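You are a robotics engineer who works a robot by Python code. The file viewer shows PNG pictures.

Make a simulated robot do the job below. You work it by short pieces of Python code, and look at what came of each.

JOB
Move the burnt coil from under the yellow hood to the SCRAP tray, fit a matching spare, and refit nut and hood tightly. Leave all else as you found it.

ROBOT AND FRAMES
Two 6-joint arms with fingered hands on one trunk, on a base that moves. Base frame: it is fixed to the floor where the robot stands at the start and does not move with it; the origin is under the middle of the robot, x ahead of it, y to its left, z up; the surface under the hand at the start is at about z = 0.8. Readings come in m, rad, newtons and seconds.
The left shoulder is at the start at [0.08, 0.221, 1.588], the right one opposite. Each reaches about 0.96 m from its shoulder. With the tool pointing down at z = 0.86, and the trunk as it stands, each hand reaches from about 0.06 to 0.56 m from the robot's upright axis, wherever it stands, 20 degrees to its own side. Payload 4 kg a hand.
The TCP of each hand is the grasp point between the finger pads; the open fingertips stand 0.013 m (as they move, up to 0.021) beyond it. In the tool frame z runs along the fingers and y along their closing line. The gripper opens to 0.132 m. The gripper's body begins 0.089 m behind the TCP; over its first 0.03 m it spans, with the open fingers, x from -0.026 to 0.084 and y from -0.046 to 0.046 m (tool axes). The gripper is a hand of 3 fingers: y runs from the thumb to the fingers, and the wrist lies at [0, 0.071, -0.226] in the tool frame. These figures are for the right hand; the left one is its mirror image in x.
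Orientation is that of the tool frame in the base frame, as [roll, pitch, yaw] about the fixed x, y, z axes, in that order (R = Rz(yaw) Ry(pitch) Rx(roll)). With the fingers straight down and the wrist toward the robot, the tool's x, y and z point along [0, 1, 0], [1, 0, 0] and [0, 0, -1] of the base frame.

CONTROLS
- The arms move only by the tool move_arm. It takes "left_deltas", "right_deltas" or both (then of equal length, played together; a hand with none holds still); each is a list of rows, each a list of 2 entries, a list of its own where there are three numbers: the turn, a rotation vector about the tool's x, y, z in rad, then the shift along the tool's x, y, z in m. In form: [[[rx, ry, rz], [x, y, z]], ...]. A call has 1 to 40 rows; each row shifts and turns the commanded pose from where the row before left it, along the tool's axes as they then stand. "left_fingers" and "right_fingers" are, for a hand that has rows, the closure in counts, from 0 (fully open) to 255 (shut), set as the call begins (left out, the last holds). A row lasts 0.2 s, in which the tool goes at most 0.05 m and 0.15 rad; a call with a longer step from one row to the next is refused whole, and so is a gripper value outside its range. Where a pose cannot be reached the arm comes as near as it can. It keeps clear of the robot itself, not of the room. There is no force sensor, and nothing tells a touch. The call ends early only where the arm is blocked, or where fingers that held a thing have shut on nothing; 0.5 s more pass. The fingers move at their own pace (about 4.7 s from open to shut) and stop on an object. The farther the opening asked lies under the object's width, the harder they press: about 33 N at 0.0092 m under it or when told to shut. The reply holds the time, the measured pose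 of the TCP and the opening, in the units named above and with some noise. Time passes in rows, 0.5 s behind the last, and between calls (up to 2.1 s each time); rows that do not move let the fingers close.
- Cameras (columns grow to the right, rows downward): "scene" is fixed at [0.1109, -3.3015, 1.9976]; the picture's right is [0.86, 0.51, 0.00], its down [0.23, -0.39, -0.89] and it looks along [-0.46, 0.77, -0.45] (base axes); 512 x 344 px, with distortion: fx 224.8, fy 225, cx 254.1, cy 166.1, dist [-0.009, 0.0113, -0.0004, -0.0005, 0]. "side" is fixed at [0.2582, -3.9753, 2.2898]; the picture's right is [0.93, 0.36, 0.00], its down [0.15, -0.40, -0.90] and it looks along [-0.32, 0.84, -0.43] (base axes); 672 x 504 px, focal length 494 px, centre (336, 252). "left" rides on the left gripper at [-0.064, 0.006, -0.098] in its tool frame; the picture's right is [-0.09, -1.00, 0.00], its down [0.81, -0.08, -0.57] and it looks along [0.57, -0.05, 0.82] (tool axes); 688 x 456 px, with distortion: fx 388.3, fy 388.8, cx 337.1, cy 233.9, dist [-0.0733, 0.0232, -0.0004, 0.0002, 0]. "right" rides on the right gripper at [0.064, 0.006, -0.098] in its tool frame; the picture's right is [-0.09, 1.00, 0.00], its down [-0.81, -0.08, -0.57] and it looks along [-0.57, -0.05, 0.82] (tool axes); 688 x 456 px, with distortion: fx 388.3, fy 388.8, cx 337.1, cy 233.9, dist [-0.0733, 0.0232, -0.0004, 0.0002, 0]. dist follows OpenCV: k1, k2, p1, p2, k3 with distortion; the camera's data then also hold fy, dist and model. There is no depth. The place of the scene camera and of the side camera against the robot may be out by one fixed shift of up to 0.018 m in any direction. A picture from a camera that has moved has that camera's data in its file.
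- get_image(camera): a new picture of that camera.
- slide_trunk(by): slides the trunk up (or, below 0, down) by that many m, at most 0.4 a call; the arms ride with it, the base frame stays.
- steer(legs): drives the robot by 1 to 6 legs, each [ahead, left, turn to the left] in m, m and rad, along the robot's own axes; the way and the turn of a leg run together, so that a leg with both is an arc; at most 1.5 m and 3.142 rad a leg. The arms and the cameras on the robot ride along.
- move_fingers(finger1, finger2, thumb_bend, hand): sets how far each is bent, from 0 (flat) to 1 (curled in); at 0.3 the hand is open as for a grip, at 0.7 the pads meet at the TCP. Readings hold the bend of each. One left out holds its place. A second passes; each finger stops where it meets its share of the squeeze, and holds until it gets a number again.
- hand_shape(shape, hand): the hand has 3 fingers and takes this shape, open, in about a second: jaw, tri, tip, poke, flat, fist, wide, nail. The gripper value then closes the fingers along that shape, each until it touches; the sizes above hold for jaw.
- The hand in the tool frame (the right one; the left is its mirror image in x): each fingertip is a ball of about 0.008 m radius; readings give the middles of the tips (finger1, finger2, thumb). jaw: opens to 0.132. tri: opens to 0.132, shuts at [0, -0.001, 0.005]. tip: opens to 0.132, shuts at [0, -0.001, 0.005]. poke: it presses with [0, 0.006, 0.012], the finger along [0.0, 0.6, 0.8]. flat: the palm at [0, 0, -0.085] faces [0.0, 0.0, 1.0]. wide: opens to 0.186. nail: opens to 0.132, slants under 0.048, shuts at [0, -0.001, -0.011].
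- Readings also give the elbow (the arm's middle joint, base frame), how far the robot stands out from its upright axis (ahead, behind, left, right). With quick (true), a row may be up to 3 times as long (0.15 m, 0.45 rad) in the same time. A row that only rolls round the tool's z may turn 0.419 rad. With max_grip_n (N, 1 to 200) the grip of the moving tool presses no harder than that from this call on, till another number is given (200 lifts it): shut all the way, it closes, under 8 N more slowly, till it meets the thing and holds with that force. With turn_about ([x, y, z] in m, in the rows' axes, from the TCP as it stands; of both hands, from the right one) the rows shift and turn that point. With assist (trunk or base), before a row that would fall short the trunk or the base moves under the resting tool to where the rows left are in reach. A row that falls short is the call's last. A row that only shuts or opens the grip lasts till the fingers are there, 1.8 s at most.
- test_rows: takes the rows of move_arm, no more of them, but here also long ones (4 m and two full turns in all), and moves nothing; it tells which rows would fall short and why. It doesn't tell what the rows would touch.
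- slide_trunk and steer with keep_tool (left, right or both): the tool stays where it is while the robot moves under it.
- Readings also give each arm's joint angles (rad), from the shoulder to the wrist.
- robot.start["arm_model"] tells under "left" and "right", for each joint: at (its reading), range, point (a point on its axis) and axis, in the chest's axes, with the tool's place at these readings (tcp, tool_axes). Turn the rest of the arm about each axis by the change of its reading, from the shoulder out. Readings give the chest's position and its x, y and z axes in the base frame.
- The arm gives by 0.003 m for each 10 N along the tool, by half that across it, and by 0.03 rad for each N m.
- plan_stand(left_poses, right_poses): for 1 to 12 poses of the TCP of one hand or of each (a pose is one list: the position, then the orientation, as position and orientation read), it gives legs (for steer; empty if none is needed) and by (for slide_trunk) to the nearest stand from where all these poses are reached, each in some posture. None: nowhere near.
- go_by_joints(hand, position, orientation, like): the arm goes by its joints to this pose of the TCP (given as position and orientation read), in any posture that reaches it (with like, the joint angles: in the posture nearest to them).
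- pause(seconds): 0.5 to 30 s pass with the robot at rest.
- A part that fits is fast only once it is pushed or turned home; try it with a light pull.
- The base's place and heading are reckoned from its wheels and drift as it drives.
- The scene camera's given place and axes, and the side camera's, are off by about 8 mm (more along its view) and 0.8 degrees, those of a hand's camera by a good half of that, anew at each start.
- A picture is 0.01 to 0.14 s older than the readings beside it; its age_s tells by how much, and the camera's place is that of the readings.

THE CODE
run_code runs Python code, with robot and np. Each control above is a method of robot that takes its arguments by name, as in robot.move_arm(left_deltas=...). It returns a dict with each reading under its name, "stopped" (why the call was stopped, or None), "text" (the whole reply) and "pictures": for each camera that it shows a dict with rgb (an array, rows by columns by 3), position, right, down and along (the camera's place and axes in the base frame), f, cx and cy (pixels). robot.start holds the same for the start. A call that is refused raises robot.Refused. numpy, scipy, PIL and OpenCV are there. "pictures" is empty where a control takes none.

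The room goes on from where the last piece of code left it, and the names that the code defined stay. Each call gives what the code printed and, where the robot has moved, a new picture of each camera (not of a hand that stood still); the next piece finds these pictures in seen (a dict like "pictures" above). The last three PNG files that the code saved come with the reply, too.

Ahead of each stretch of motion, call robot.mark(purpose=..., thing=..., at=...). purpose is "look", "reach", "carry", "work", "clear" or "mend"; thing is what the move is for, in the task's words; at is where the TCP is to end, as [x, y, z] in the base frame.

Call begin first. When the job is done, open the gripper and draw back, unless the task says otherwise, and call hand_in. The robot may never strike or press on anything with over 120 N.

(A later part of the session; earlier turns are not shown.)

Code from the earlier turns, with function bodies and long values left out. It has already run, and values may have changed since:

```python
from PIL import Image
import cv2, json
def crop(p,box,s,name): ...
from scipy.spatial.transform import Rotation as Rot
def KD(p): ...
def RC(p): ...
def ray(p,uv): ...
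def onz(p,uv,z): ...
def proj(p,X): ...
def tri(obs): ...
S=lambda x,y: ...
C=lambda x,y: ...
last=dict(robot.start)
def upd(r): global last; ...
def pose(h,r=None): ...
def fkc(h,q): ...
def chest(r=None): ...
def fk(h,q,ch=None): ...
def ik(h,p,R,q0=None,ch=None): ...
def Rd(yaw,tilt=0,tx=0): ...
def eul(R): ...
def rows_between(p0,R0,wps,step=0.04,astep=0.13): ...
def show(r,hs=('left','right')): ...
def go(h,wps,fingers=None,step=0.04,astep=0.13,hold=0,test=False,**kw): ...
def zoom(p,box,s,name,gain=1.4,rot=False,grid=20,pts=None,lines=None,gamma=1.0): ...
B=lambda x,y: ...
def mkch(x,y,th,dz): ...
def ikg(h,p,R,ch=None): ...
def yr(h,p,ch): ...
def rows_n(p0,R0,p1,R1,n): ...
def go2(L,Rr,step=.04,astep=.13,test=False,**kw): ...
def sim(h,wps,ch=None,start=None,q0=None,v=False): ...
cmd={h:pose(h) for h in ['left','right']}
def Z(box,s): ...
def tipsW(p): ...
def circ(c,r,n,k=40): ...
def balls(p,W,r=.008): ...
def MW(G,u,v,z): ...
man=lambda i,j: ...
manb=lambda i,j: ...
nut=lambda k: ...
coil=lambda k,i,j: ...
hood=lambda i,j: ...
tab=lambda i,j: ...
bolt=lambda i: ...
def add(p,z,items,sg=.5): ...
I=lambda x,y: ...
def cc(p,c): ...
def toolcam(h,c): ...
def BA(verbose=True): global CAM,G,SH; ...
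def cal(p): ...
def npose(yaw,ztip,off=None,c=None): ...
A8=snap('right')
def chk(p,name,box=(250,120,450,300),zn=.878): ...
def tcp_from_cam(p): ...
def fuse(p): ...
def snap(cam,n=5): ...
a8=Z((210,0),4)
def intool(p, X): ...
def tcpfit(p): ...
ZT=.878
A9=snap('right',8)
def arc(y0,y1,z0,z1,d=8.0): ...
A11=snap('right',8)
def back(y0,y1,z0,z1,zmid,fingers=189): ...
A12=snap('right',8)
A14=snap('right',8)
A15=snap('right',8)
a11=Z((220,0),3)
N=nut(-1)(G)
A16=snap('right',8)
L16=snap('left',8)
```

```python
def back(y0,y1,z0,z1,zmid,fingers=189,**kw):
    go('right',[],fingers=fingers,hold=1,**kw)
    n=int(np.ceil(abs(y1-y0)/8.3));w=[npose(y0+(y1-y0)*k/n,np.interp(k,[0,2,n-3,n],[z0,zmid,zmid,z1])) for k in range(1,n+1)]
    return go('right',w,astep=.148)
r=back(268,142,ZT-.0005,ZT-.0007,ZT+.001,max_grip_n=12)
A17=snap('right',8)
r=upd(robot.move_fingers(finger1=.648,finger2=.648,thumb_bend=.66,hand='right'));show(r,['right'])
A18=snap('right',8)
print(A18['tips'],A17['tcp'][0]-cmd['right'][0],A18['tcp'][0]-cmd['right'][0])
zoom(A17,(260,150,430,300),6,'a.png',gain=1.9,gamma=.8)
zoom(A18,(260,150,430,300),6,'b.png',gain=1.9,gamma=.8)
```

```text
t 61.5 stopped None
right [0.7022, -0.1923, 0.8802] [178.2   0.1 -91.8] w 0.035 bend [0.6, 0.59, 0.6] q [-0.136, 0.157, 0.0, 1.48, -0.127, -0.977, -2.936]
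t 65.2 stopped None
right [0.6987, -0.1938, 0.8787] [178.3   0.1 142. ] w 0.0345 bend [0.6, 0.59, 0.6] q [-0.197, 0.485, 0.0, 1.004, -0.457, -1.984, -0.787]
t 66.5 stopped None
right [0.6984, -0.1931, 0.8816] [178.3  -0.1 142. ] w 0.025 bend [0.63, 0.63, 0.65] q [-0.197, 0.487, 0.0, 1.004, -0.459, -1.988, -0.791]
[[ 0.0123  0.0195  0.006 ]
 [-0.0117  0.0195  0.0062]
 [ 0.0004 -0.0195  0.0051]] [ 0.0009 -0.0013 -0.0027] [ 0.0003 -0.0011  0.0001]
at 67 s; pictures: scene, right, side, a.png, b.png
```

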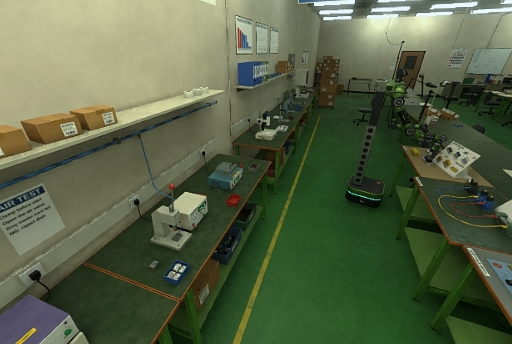

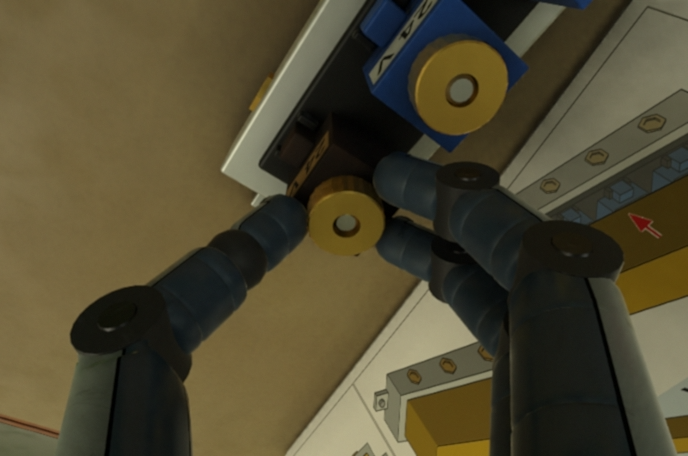

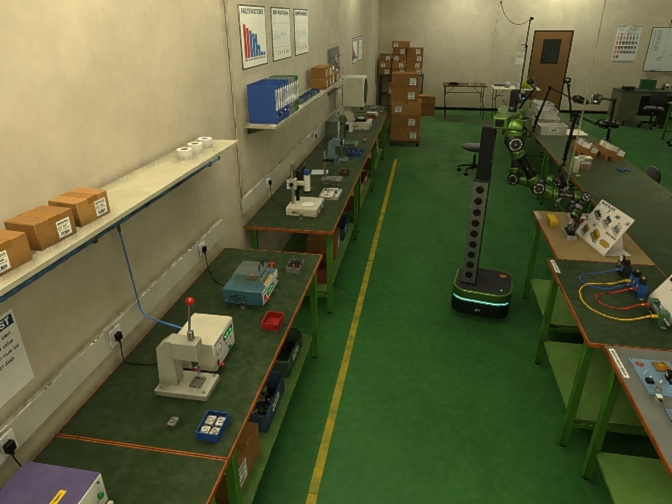

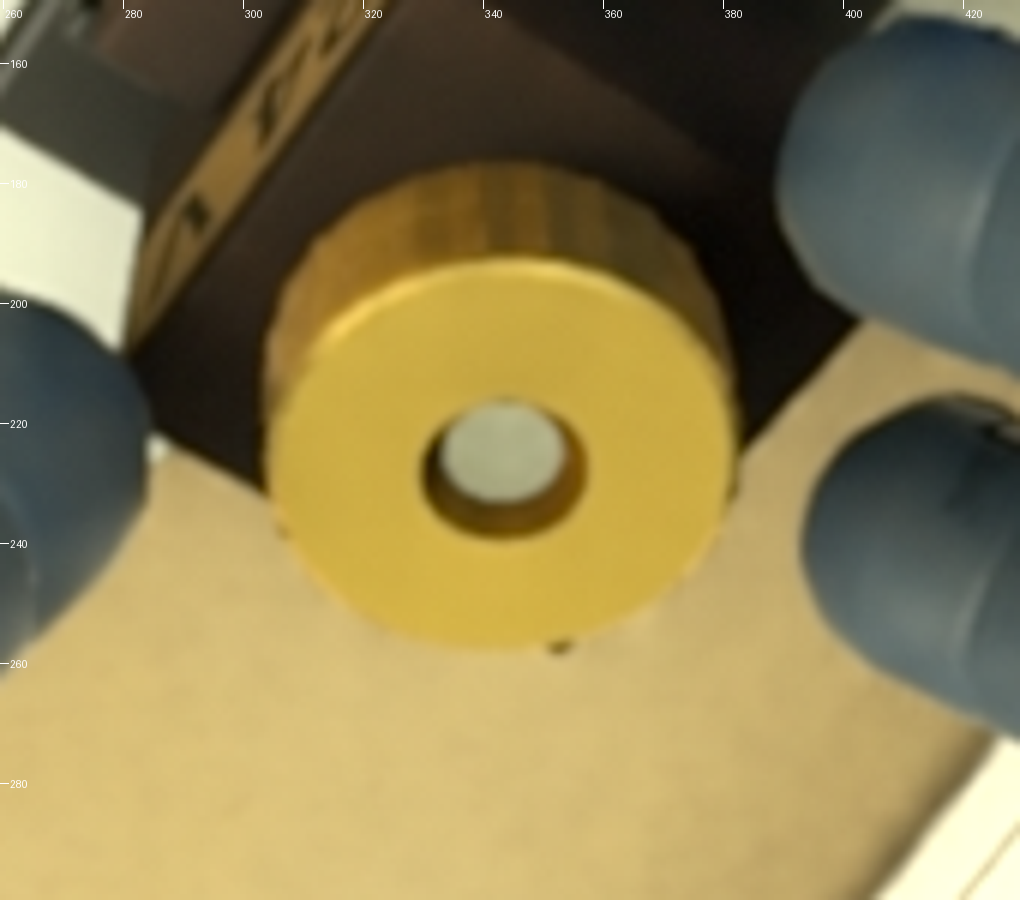

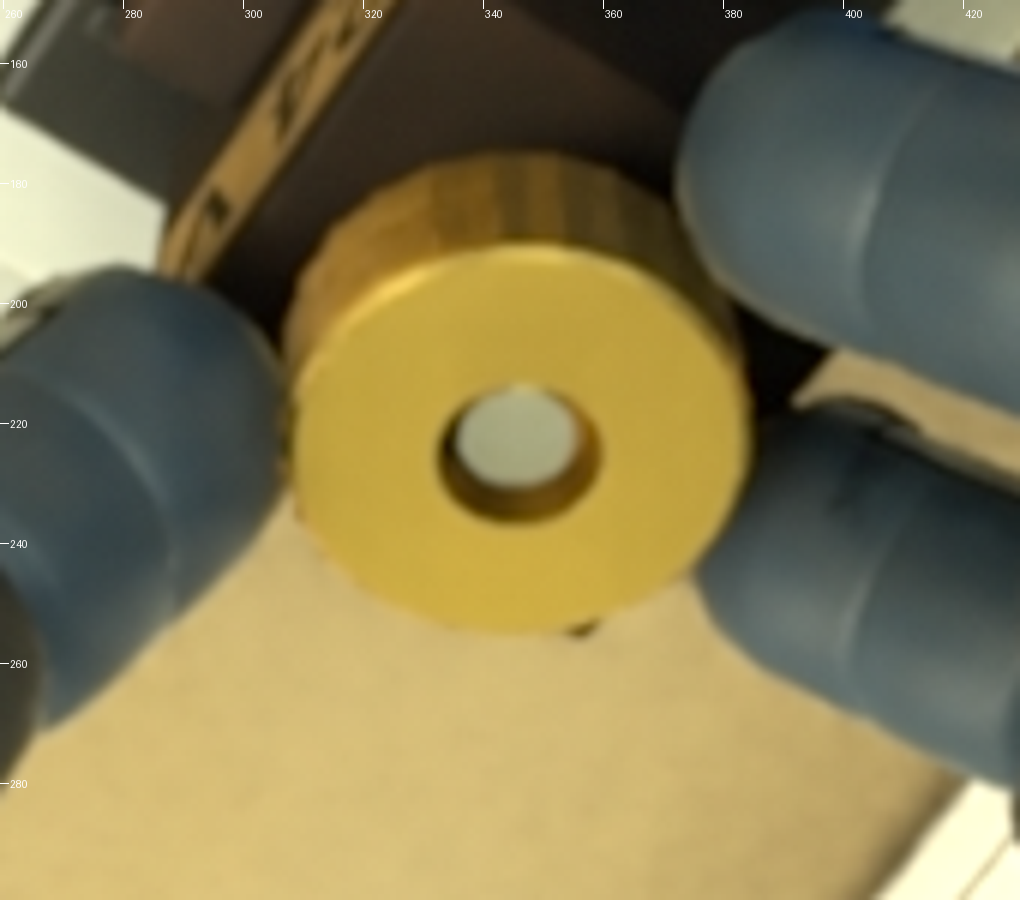

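```python
r=go('right',arc(142,268,ZT-.0003,ZT+.0018),astep=.148)
A19=snap('right',8);L19=snap('left',8)
print(A19['tips'],A19['tcp'][0]-cmd['right'][0],last['chest position'])
zoom(A19,(260,150,430,300),6,'b.png',gain=1.9,gamma=.8)
zoom(L19,(280,310,400,420),8,'c.png',gain=1.9,gamma=.8)
```

```text
t 70.2 stopped None
right [0.703, -0.1914, 0.883] [178.   0. -92.] w 0.02 bend [0.63, 0.66, 0.65] q [-0.14, 0.162, 0.0, 1.482, -0.131, -0.99, -2.93]
[[ 0.0119  0.0189  0.0064]
 [-0.0123  0.0157  0.0041]
 [ 0.0004 -0.0146  0.0017]] [ 0.0025  0.0002 -0.0012] [0.1246, -0.0299, 1.4884]
at 70 s; pictures: scene, right, side, b.png, c.png
```

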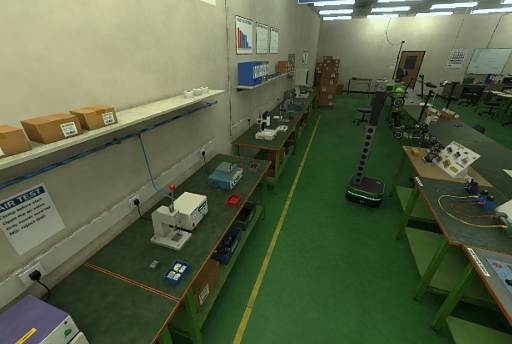

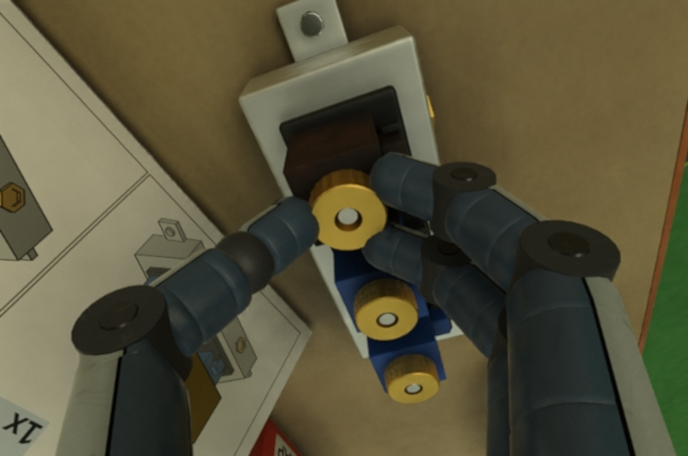

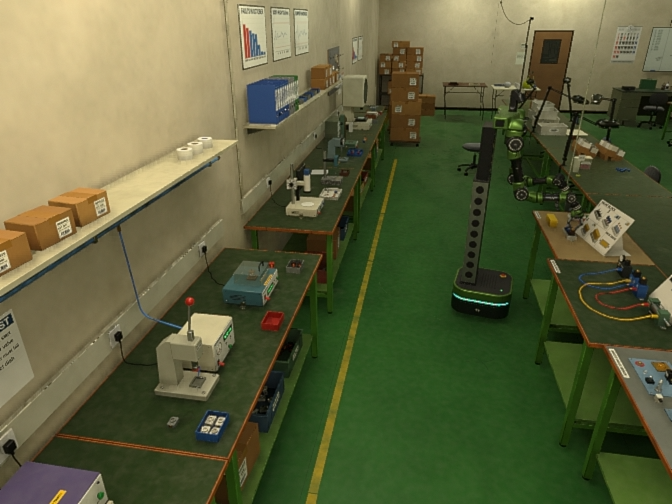

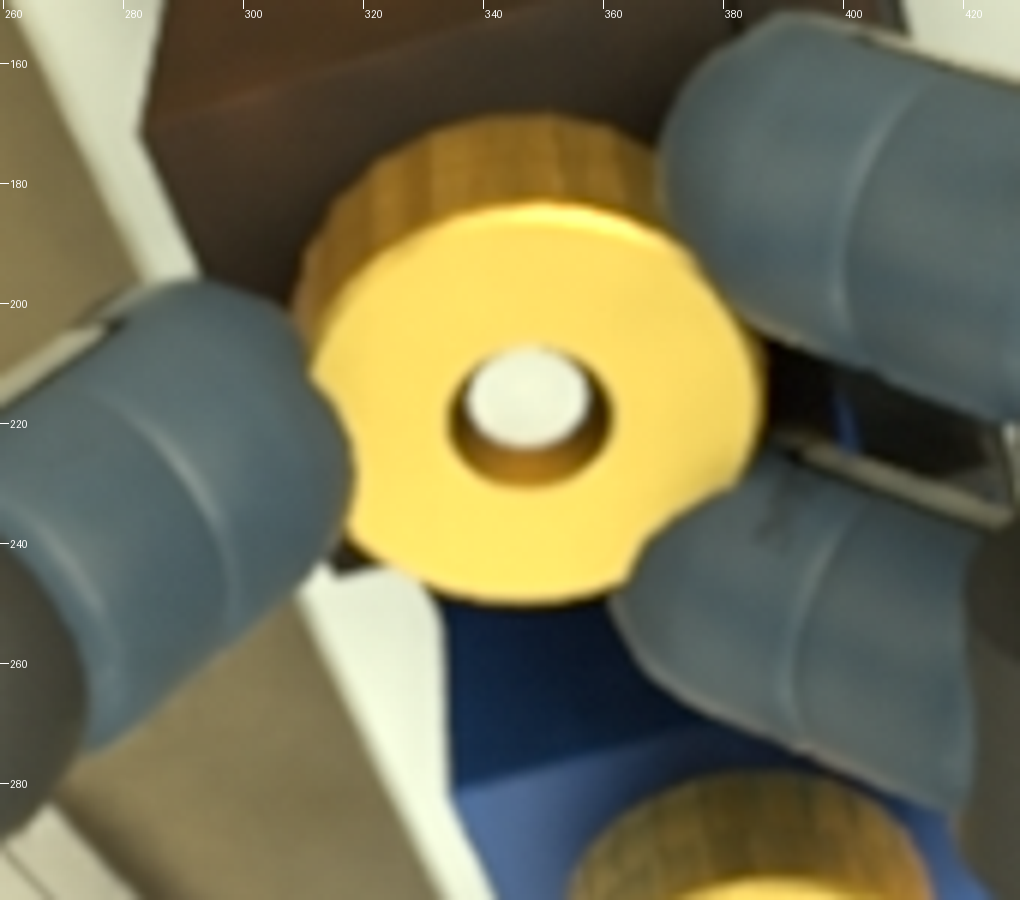

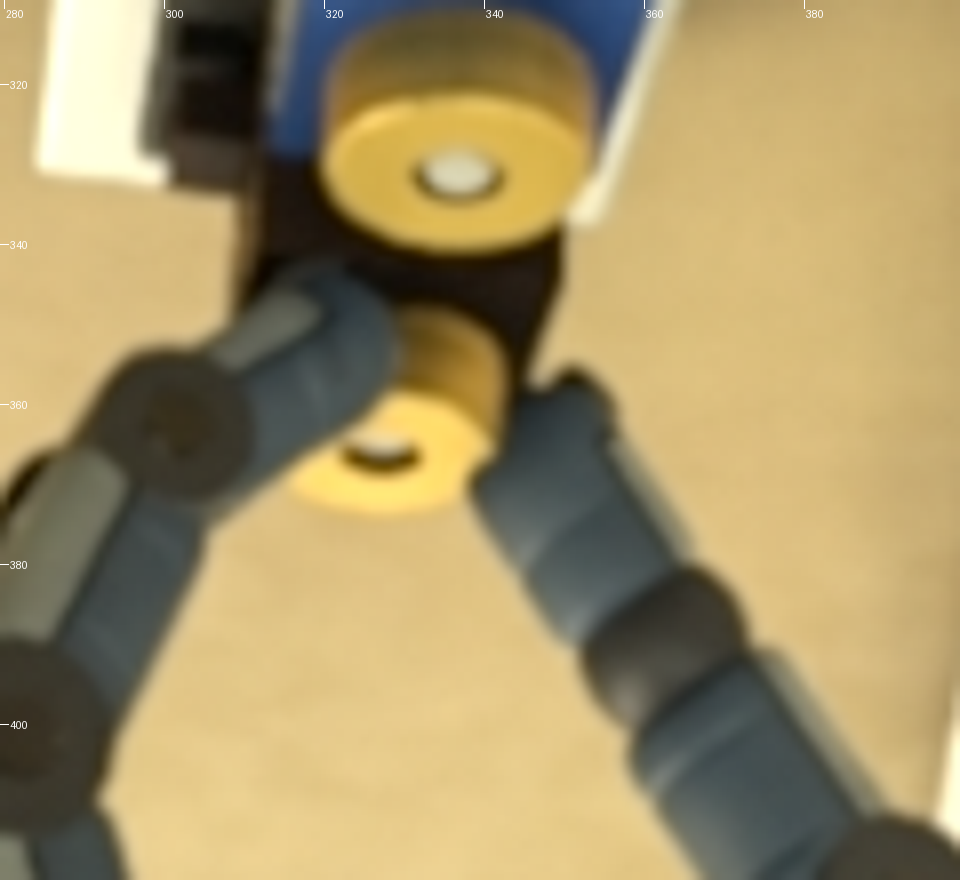

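```python
def nutgrip(f=.648,t=.66):
    r=upd(robot.move_fingers(finger1=f,finger2=f,thumb_bend=t,hand='right'));show(r,['right']);print(r['right_fingertips']);return r
NUT=np.array([.6996,-.1914])
r=back(268,142,ZT+.0018,ZT-.0007,ZT+.001)
A20=snap('right',8);L20=snap('left',8)
nutgrip()
r=go('right',arc(142,268,ZT-.0007,ZT-.0002)+[npose(268,ZT+.0015),npose(268,ZT+.003)],astep=.148)
A21=snap('right',8);L21=snap('left',8)
print(A21['tips'],A21['tcp'][0]-cmd['right'][0],last['chest position'])
zoom(A20,(260,150,430,300),6,'a.png',gain=1.9,gamma=.8)
zoom(A21,(260,150,430,300),6,'b.png',gain=1.9,gamma=.8)
zoom(L21,(280,310,400,420),8,'c.png',gain=1.9,gamma=.8)
```

```text
t 71.0 stopped None
right [0.7022, -0.1926, 0.8826] [178.   -0.1 -92. ] w 0.0274 bend [0.61, 0.63, 0.62] q [-0.138, 0.161, 0.0, 1.484, -0.127, -0.991, -2.936]
t 74.9 stopped None
right [0.699, -0.1936, 0.8796] [178.   -0.1 141.9] w 0.0344 bend [0.6, 0.6, 0.6] q [-0.194, 0.482, 0.0, 1.011, -0.452, -1.983, -0.791]
t 76.1 stopped None
right [0.6997, -0.1943, 0.8814] [178.2  -0.1 142. ] w 0.0245 bend [0.63, 0.63, 0.65] q [-0.195, 0.487, 0.0, 1.004, -0.457, -1.99, -0.792]
[[0.011, 0.0204, 0.006], [-0.0123, 0.0182, 0.0065], [0.0003, -0.0175, 0.0045]]
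t 79.9 stopped None
right [0.7036, -0.1906, 0.8813] [178.2   0.3 -92. ] w 0.0216 bend [0.63, 0.66, 0.66] q [-0.134, 0.161, 0.0, 1.484, -0.12, -0.984, -2.936]
[[ 0.0119  0.0183  0.0056]
 [-0.0125  0.0154  0.0052]
 [ 0.0007 -0.0164  0.0048]] [ 0.0028  0.001  -0.0039] [0.1238, -0.0296, 1.4876]
at 80 s; pictures: scene, side, a.png, b.png, c.png
```

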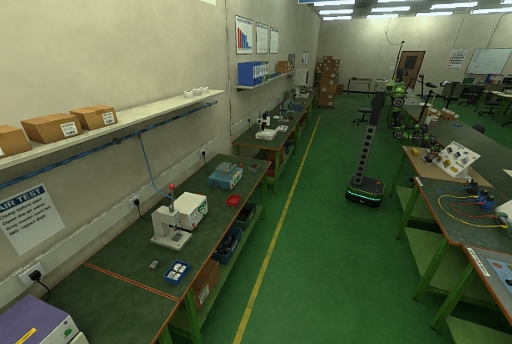

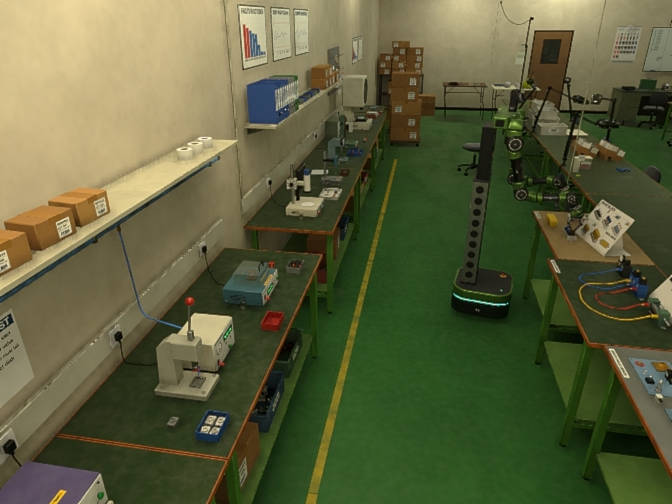

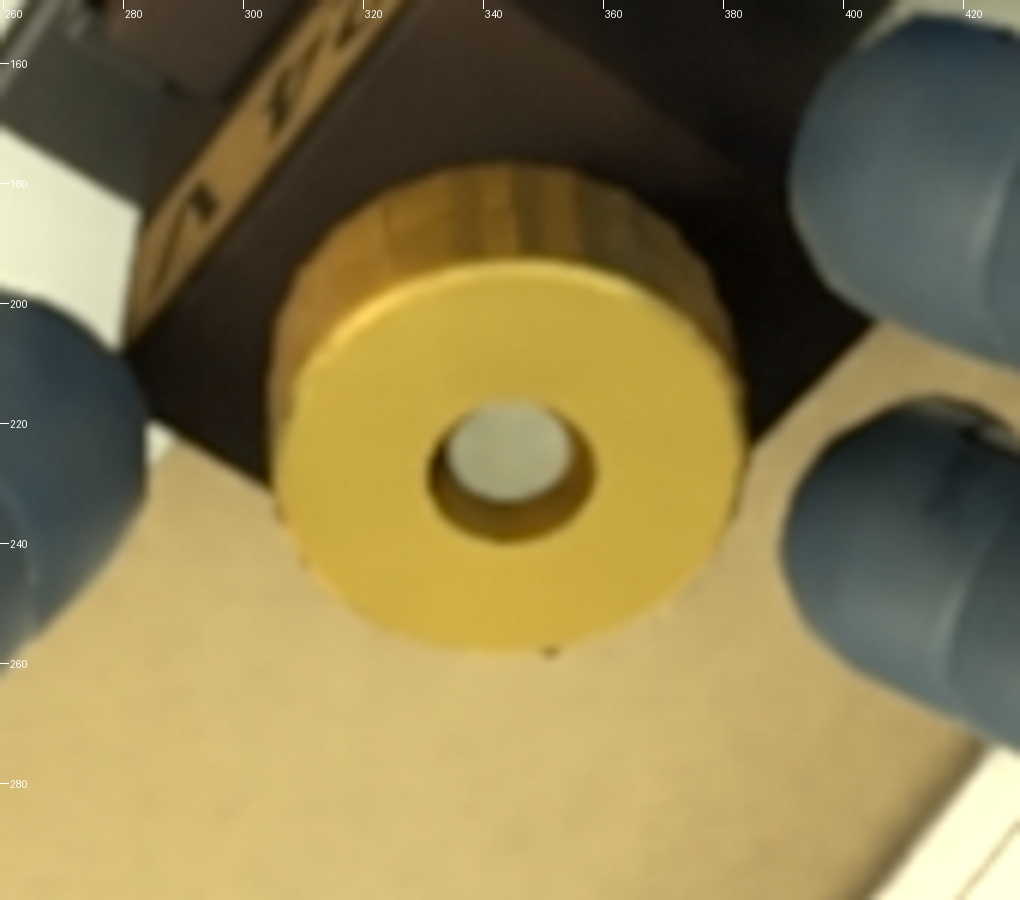

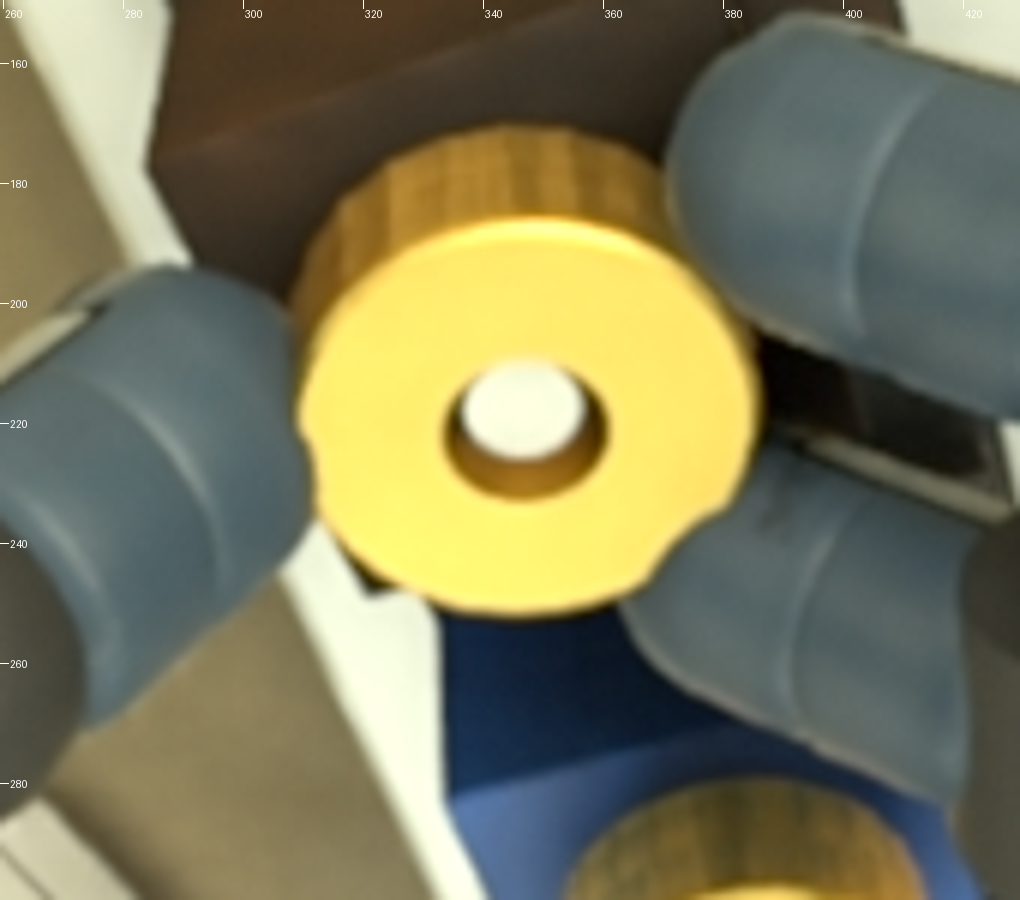

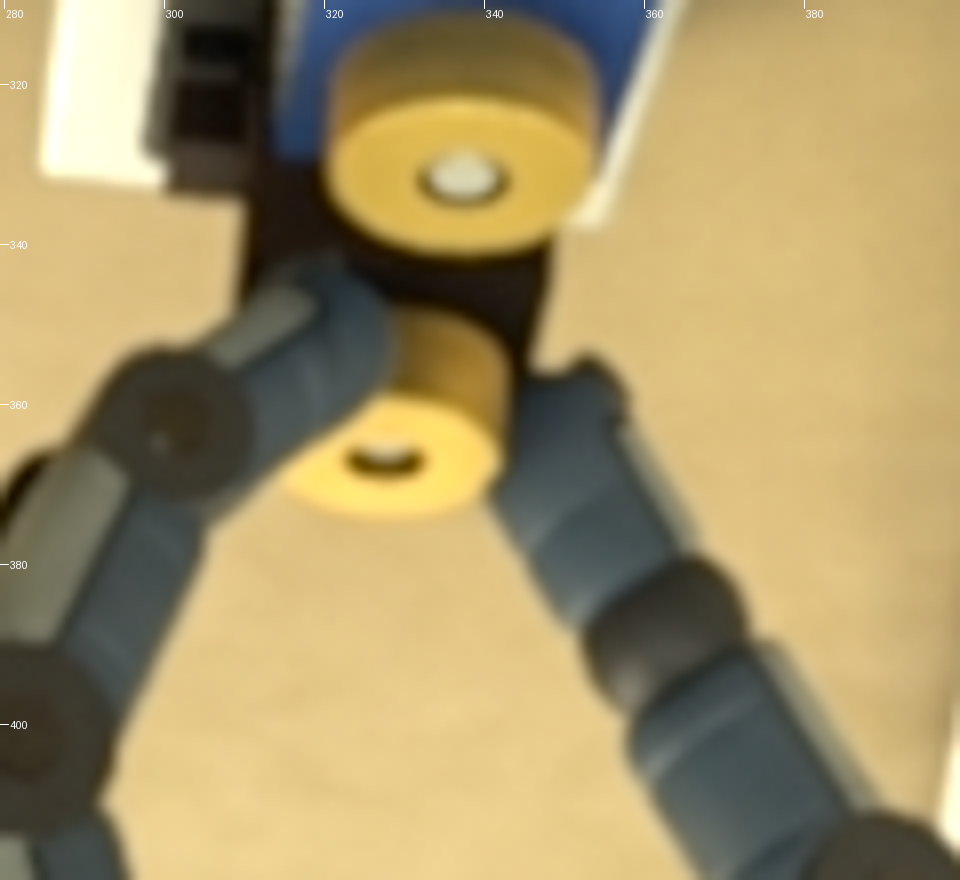

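```python
from scipy.ndimage import map_coordinates, gaussian_filter1d
def prof(p,u,v0,v1):
    v=np.arange(v0,v1,.1);return v,np.array([np.mean([map_coordinates(p['rgbf'][...,c],[v,np.full_like(v,u+d)],order=3) for d in(-1.5,-.5,.5,1.5)],0) for c in range(3)])
zz=Z((260,150),6)
for n,c in [('A11',(502,452)),('A13',(506,370)),('A16',(516,376)),('A19',(530,416)),('A21',(526,430)),('A9',(492,424)),('A12',(504,445)),('A15',(509,425)),('A17',(504,469)),('A20',(511,472))]:
    u,v=zz(*c);vv,pr=prof(globals()[n],u-.5,v-45,v+45)
    g=np.gradient(pr,axis=1);m=lambda a,b:(vv>v+a)&(vv<v+b)
    def pk(s,mm):
        s=np.where(mm,s,0);w=np.clip(s-.5*s.max(),0,None);return (w*vv).sum()/w.sum()
    e1=pk(-g[2],m(0,11));e2=pk(g[1],m(9,16));print(n,round(e1,2),round(e2,2),round(e2-e1,2))
```

```text
A11 231.53 236.14 4.61
A13 217.85 223.3 5.44
A16 217.9 224.25 6.35
A19 223.93 230.8 6.87
A21 225.8 233.14 7.34
A9 228.08 231.72 3.64
A12 230.42 235.2 4.78
A15 226.63 232.13 5.5
A17 232.93 239.46 6.53
A20 232.77 240.19 7.42
at 80 s; pictures: none, as the robot has not moved
```

```python
OFF=np.array([.0013,.0032,.0042])
r=go('right',[npose(268,ZT+.003),npose(268,ZT+.0045)],hold=1)
A22=snap('right',8);L22=snap('left',8)
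print(A22['tips'],A22['tcp'][0]-cmd['right'][0],last['chest position'])
zoom(A22,(260,150,430,300),6,'b.png',gain=1.9,gamma=.8)
zoom(L22,(280,310,400,420),8,'c.png',gain=1.9,gamma=.8)
```

```text
t 80.5 stopped None
right [0.7033, -0.1909, 0.8825] [178.2   0.3 -92. ] w 0.0204 bend [0.64, 0.65, 0.67] q [-0.136, 0.162, 0.0, 1.484, -0.12, -0.988, -2.936]
[[ 0.0119  0.018   0.0046]
 [-0.0117  0.0157  0.006 ]
 [ 0.     -0.015   0.0039]] [ 0.001  -0.0007 -0.0038] [0.1239, -0.03, 1.4876]
at 81 s; pictures: scene, side, b.png, c.png
```

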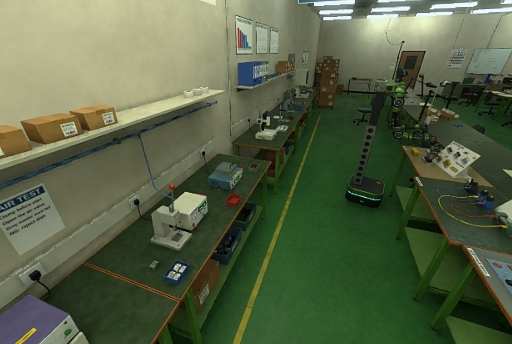

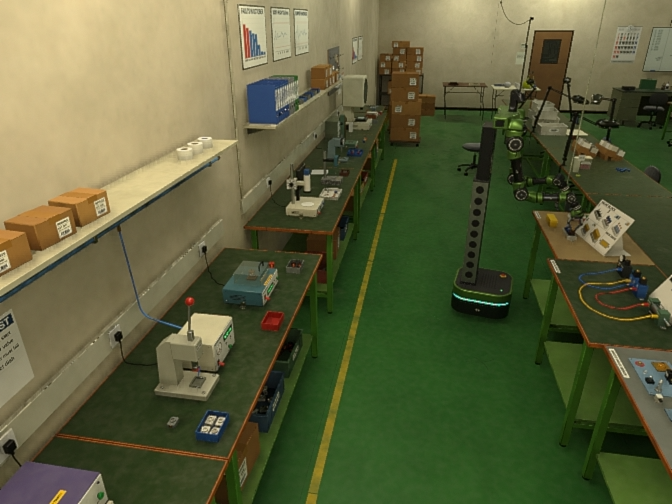

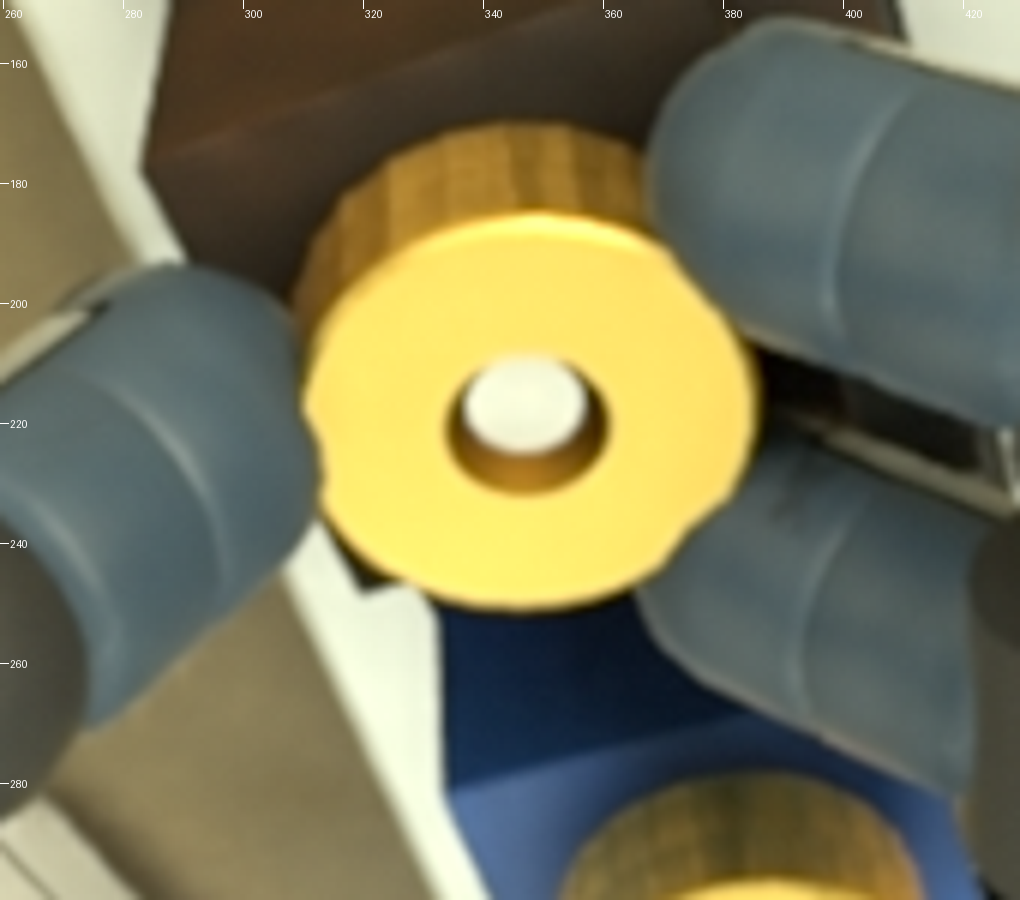

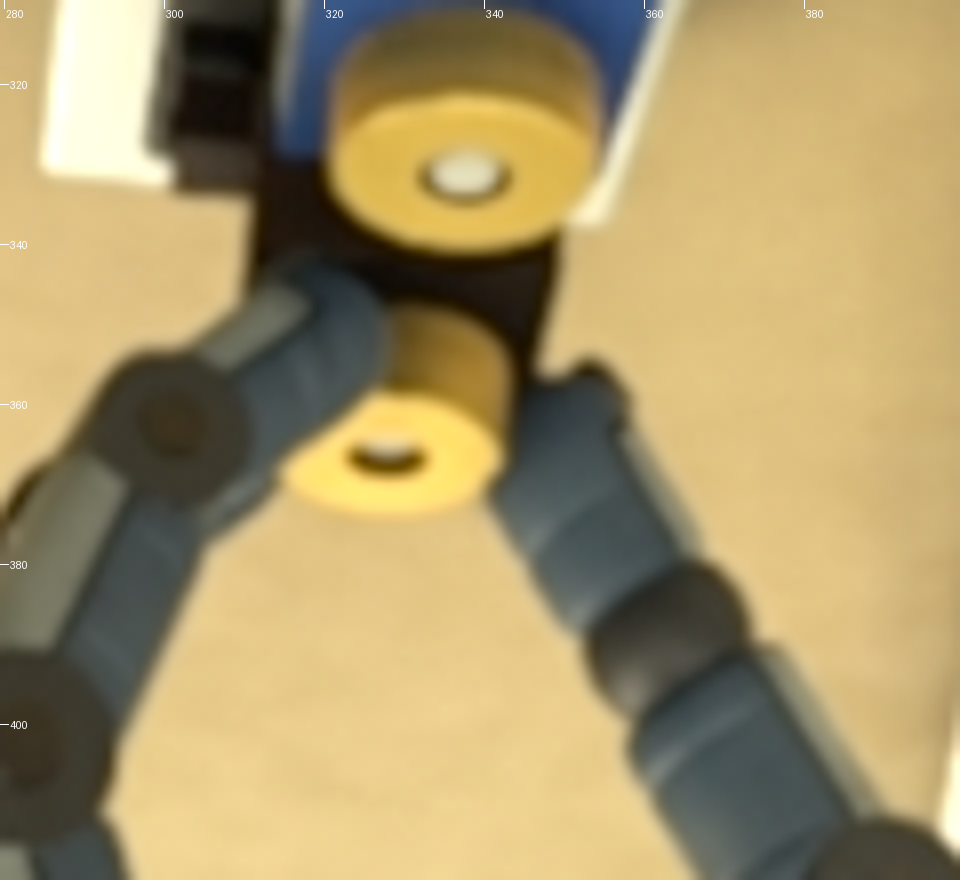

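```python
def pk(vv,s,mm):
    s=np.where(mm,s,0);w=np.clip(s-.4*s.max(),0,None);return (w*vv).sum()/w.sum()
def lheight(p):
    vv,pr=prof(p,328,355,385);g=np.gradient(pr[0]-pr[2]*1.2);e=pk(vv,-g,(vv>369.5)&(vv<380))
    vv,pr=prof(p,338,330,350);g=np.gradient(pr[0]);e0=pk(vv,-g,(vv>337)&(vv<344));return round(e,2),round(e0,2),round(e-e0,2)
for n in 'L7 L10 L11 L12 L13 L15 L16 L19 L20 L21 L22'.split():print(n,lheight(globals()[n]))
def strip(ps,name):
    out=[]
    for p,c in ps:
        u,v=zz(*c);a=cv2.getRectSubPix(p['rgbf'].astype(np.float32),(90,30),(u,v-40));a=cv2.resize(a,None,fx=10,fy=6,interpolation=cv2.INTER_CUBIC)[...,0]
        a=a/(cv2.GaussianBlur(a,(0,0),25)+1);out.append(np.clip((a-1)*500+128,0,255))
    Image.fromarray(np.vstack(out).astype(np.uint8)).save(name)
strip([(A15,(509,425)),(A16,(516,376)),(A17,(504,469)),(A19,(530,416)),(A20,(511,472)),(A21,(526,430))],'a.png')
```

```text
L7 (np.float64(371.54), np.float64(340.85), np.float64(30.68))
L10 (np.float64(371.29), np.float64(340.28), np.float64(31.01))
L11 (np.float64(371.79), np.float64(340.32), np.float64(31.46))
L12 (np.float64(371.95), np.float64(340.67), np.float64(31.28))
L13 (np.float64(372.78), np.float64(341.1), np.float64(31.68))
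L15 (np.float64(372.28), np.float64(340.5), np.float64(31.78))
L16 (np.float64(373.04), np.float64(340.97), np.float64(32.07))
L19 (np.float64(373.44), np.float64(340.72), np.float64(32.72))
L20 (np.float64(373.29), np.float64(340.63), np.float64(32.65))
L21 (np.float64(373.92), np.float64(341.05), np.float64(32.87))
L22 (np.float64(373.61), np.float64(340.86), np.float64(32.75))
at 81 s; pictures: a.png
```

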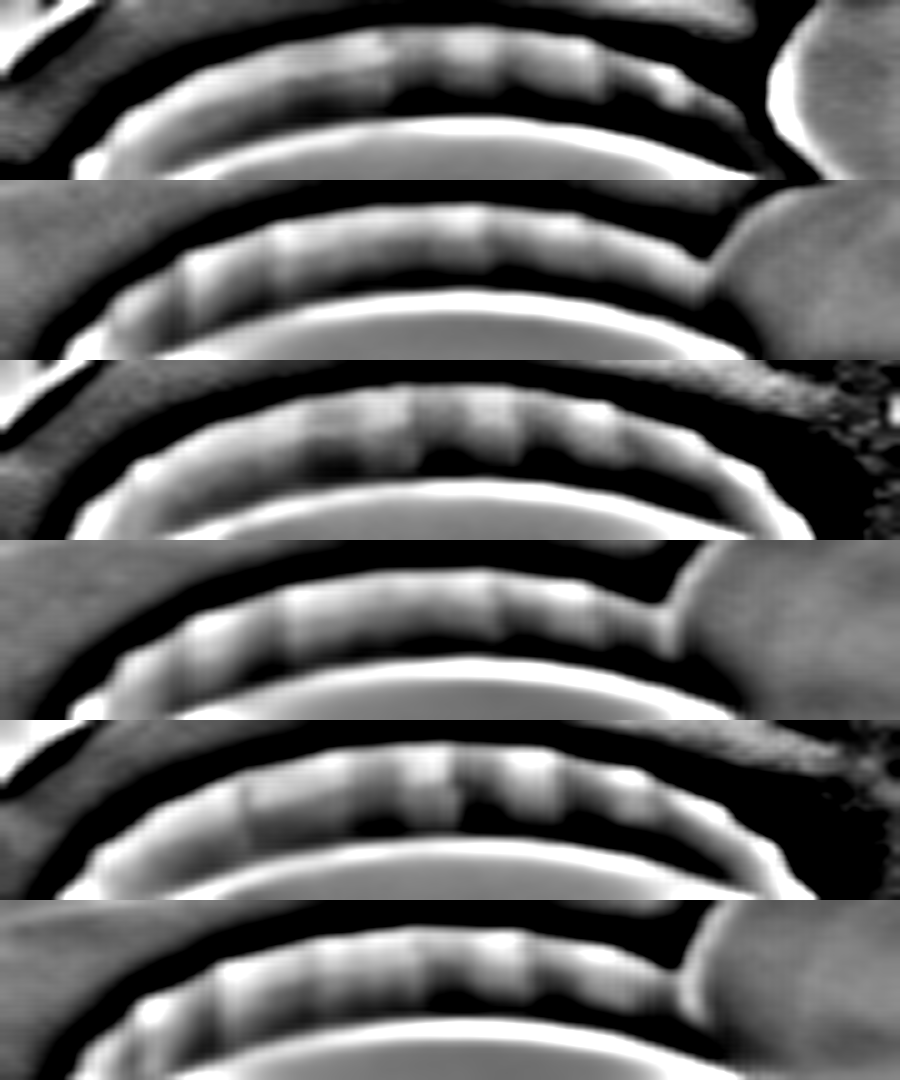

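```python
print(r['text']);print(cmd['right'][0])
t=robot.test_rows(right_deltas=[[[0,0,0],[0,0,0]]]);print(t['text']);print({k:v for k,v in t.items() if k not in('pictures','text')})
print(cmd['right'][0]+np.array(last['right_fingertips'])@cmd['right'][1].T)
```

```text
clock: 80.5
left_position: [0.631, 0.0207, 0.9491]
left_orientation: [3.137, -0.14, -1.326]
left_grip_width: 0.0721
left_shape: jaw
left_bend: [0.48, 0.48, 0.48]
left_fingertips: [[-0.0111, 0.0439, 0.0053], [0.0118, 0.0446, 0.0052], [0.0002, -0.0452, 0.0037]]
left_joint angles: [-0.419, 0.028, 0.0, 1.829, -0.335, -1.23, -2.419]
left_elbow: [0.2434, 0.1725, 1.1146]
right_position: [0.7033, -0.1909, 0.8825]
right_orientation: [3.11, 0.006, -1.606]
right_grip_width: 0.0204
right_shape: fingers
right_bend: [0.64, 0.65, 0.67]
right_fingertips: [[0.0119, 0.018, 0.0046], [-0.0117, 0.0157, 0.006], [0.0, -0.015, 0.0039]]
right_joint angles: [-0.136, 0.162, 0.0, 1.484, -0.12, -0.988, -2.936]
right_elbow: [0.2991, -0.2368, 1.1243]
right joints allow a turn about the tool's z of: [2.094, 0.0]
trunk travel left (down, up): [-0.74, 0.1]
robot x, y, heading: [0.1207, -0.0317, -0.0]
stands out: [0.645, 0.29, 0.316, 0.301]
chest position: [0.1239, -0.03, 1.4876]
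chest axes: [[1.0, 0.001, -0.0025], [-0.001, 1.0, 0.0], [0.0025, 0.0, 1.0]]
[ 0.703  -0.1902  0.8866]
every row is in reach
right fingertips at the last pose, as now bent (base frame): [[0.686, -0.203, 0.879], [0.689, -0.179, 0.878], [0.719, -0.192, 0.879]]
{'stopped': None, 'every row is in reach': '', 'right fingertips at the last pose, as now bent (base frame)': [[0.686, -0.203, 0.879], [0.689, -0.179, 0.878], [0.719, -0.192, 0.879]]}
[[ 0.6844 -0.2015  0.8826]
 [ 0.6875 -0.178   0.8811]
 [ 0.7178 -0.1907  0.8822]]
at 81 s; pictures: scene, side
```

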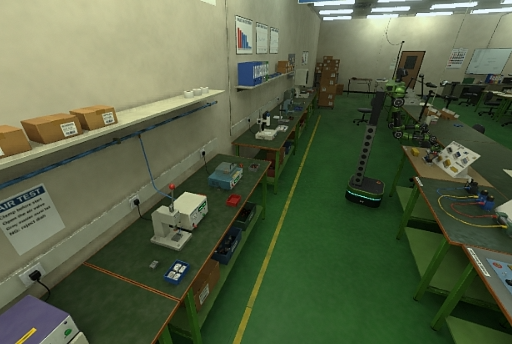

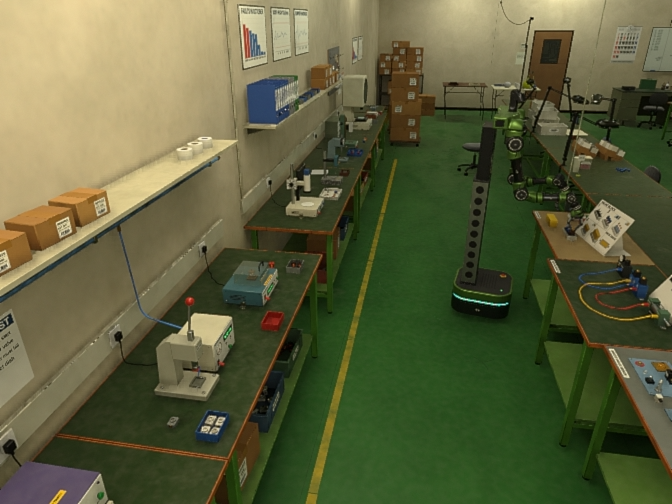

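```python
def gap(p):
    a=p['rgbf'][195:250,320:370];b=cv2.GaussianBlur(a[...,2],(0,0),3);v,u=np.unravel_index(b.argmax(),b.shape);u+=320;v+=195+3
    vv,pr=prof(p,u-.5,v-45,v+45);g=np.gradient(pr,axis=1)
    e1=pk(vv,-g[2],(vv>v-3)&(vv<v+11));e2=pk(vv,g[1],(vv>e1+3)&(vv<e1+16));return u,round(e1,2),round(e2,2),round(e2-e1,2)
OFF=np.array([0,.0026,.0042])
go('right',[npose(268,ZT+.0015)],fingers=189)
w=[npose(268+(142-268)*k/16,np.interp(k,[0,13,16],[ZT+.0015,ZT+.0015,ZT-.0002])) for k in range(1,17)]
r=go('right',w,astep=.148)
A23=snap('right',8);L23=snap('left',8)
print([gap(p) for p in (A9,A12,A15,A17,A20,A23)],lheight(L23))
zoom(A23,(260,150,430,300),6,'a.png',gain=1.9,gamma=.8)
```

```text
t 81.3 stopped None
right [0.7027, -0.1932, 0.8813] [178.1   0.3 -91.9] w 0.0235 bend [0.61, 0.63, 0.64] q [-0.131, 0.161, 0.0, 1.482, -0.119, -0.983, -2.941]
t 85.2 stopped None
right [0.6981, -0.1938, 0.8791] [178.   -0.1 142. ] w 0.0351 bend [0.59, 0.59, 0.59] q [-0.19, 0.476, 0.0, 1.021, -0.456, -1.984, -0.798]
[(np.int64(341), np.float64(228.07), np.float64(231.83), np.float64(3.76)), (np.int64(343), np.float64(230.41), np.float64(235.19), np.float64(4.79)), (np.int64(344), np.float64(226.64), np.float64(232.12), np.float64(5.48)), (np.int64(344), np.float64(232.93), np.float64(239.46), np.float64(6.53)), (np.int64(346), np.float64(232.7), np.float64(240.09), np.float64(7.39)), (np.int64(352), np.float64(229.95), np.float64(237.47), np.float64(7.52))] (np.float64(373.64), np.float64(340.85), np.float64(32.79))
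at 85 s; pictures: scene, right, side, a.png
```

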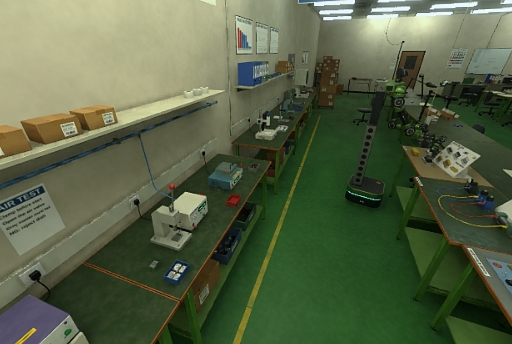

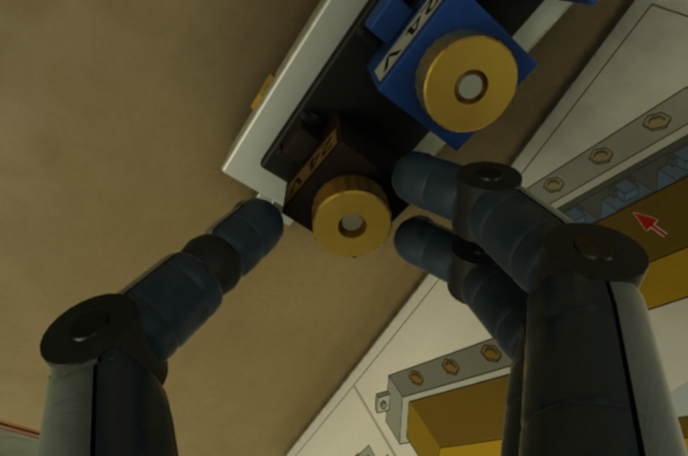

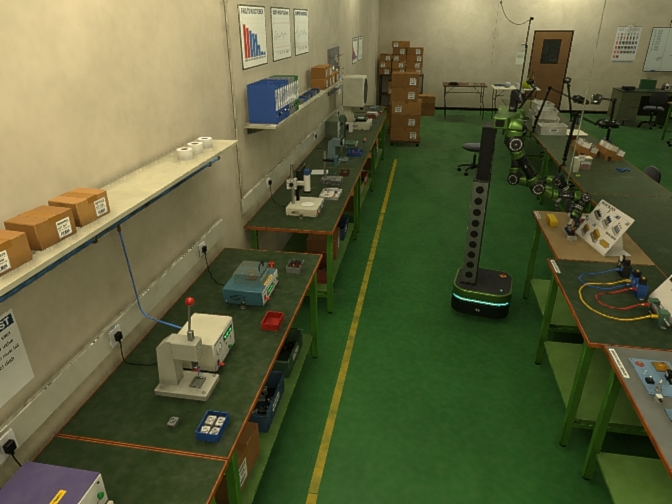

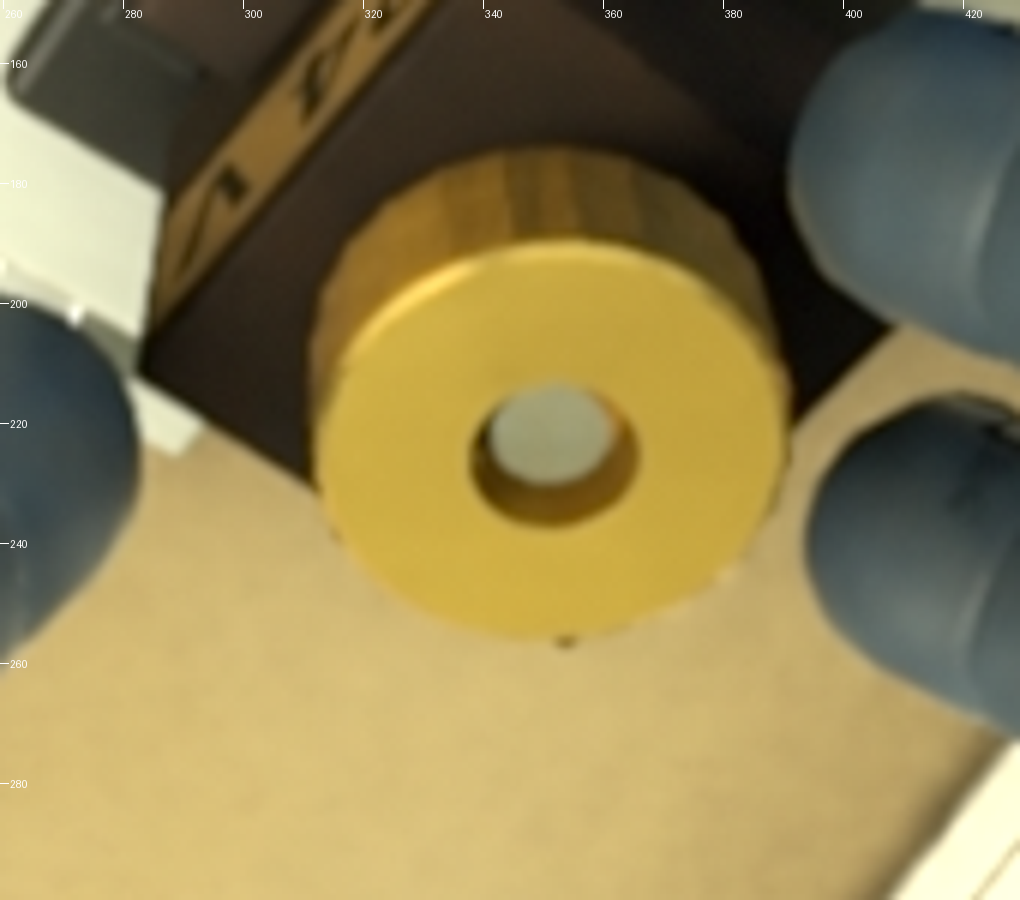

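```python
NUT=np.array([.7001,-.1909]);OFF=np.array([0,.0021,.0042])
go('right',[npose(142,ZT-.0007)])
nutgrip(.65,.665)
A24=snap('right',8)
robot.mark(purpose='work',thing='lift the nut off its stem',at=npose(166,ZT+.007)[0].tolist())
r=go('right',[npose(142,ZT-.0007)]+arc(142,166,ZT-.0007,ZT+.007,d=4),astep=.148)
A25=snap('right',8);L25=snap('left',8)
print(A24['tcp'][0]-A24['cmd'][0],A25['tips'],A25['tcp'][0]-cmd['right'][0],last['chest position'])
zoom(A24,(260,150,430,300),6,'a.png',gain=1.9,gamma=.8)
zoom(A25,(260,150,430,300),6,'b.png',gain=1.9,gamma=.8)
zoom(L25,(280,310,400,420),8,'c.png',gain=1.9,gamma=.8)
```

```text
t 85.7 stopped None
right [0.6993, -0.1946, 0.8782] [177.8  -0.1 142.1] w 0.0353 bend [0.59, 0.59, 0.59] q [-0.192, 0.482, 0.0, 1.007, -0.454, -1.981, -0.794]
t 87.0 stopped None
right [0.6996, -0.1937, 0.8802] [178.3  -0.1 142.3] w 0.0253 bend [0.63, 0.64, 0.65] q [-0.194, 0.487, 0.0, 1.007, -0.457, -1.986, -0.796]
[[0.0122, 0.0205, 0.0063], [-0.0118, 0.0178, 0.006], [-0.001, -0.0194, 0.0053]]
t 89.1 stopped None
right [0.7003, -0.1945, 0.8851] [178.2  -0.5 165.8] w 0.0223 bend [0.64, 0.64, 0.66] q [-0.222, 0.417, 0.0, 1.131, -0.606, -1.84, -1.18]
[ 0.0012 -0.0015 -0.0004] [[ 0.0121  0.0169  0.0057]
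 [-0.0118  0.0178  0.006 ]
 [-0.0004 -0.0182  0.0044]] [ 0.0019 -0.0009 -0.0034] [0.1241, -0.0307, 1.4888]
at 89 s; pictures: scene, right, side, a.png, b.png, c.png
```

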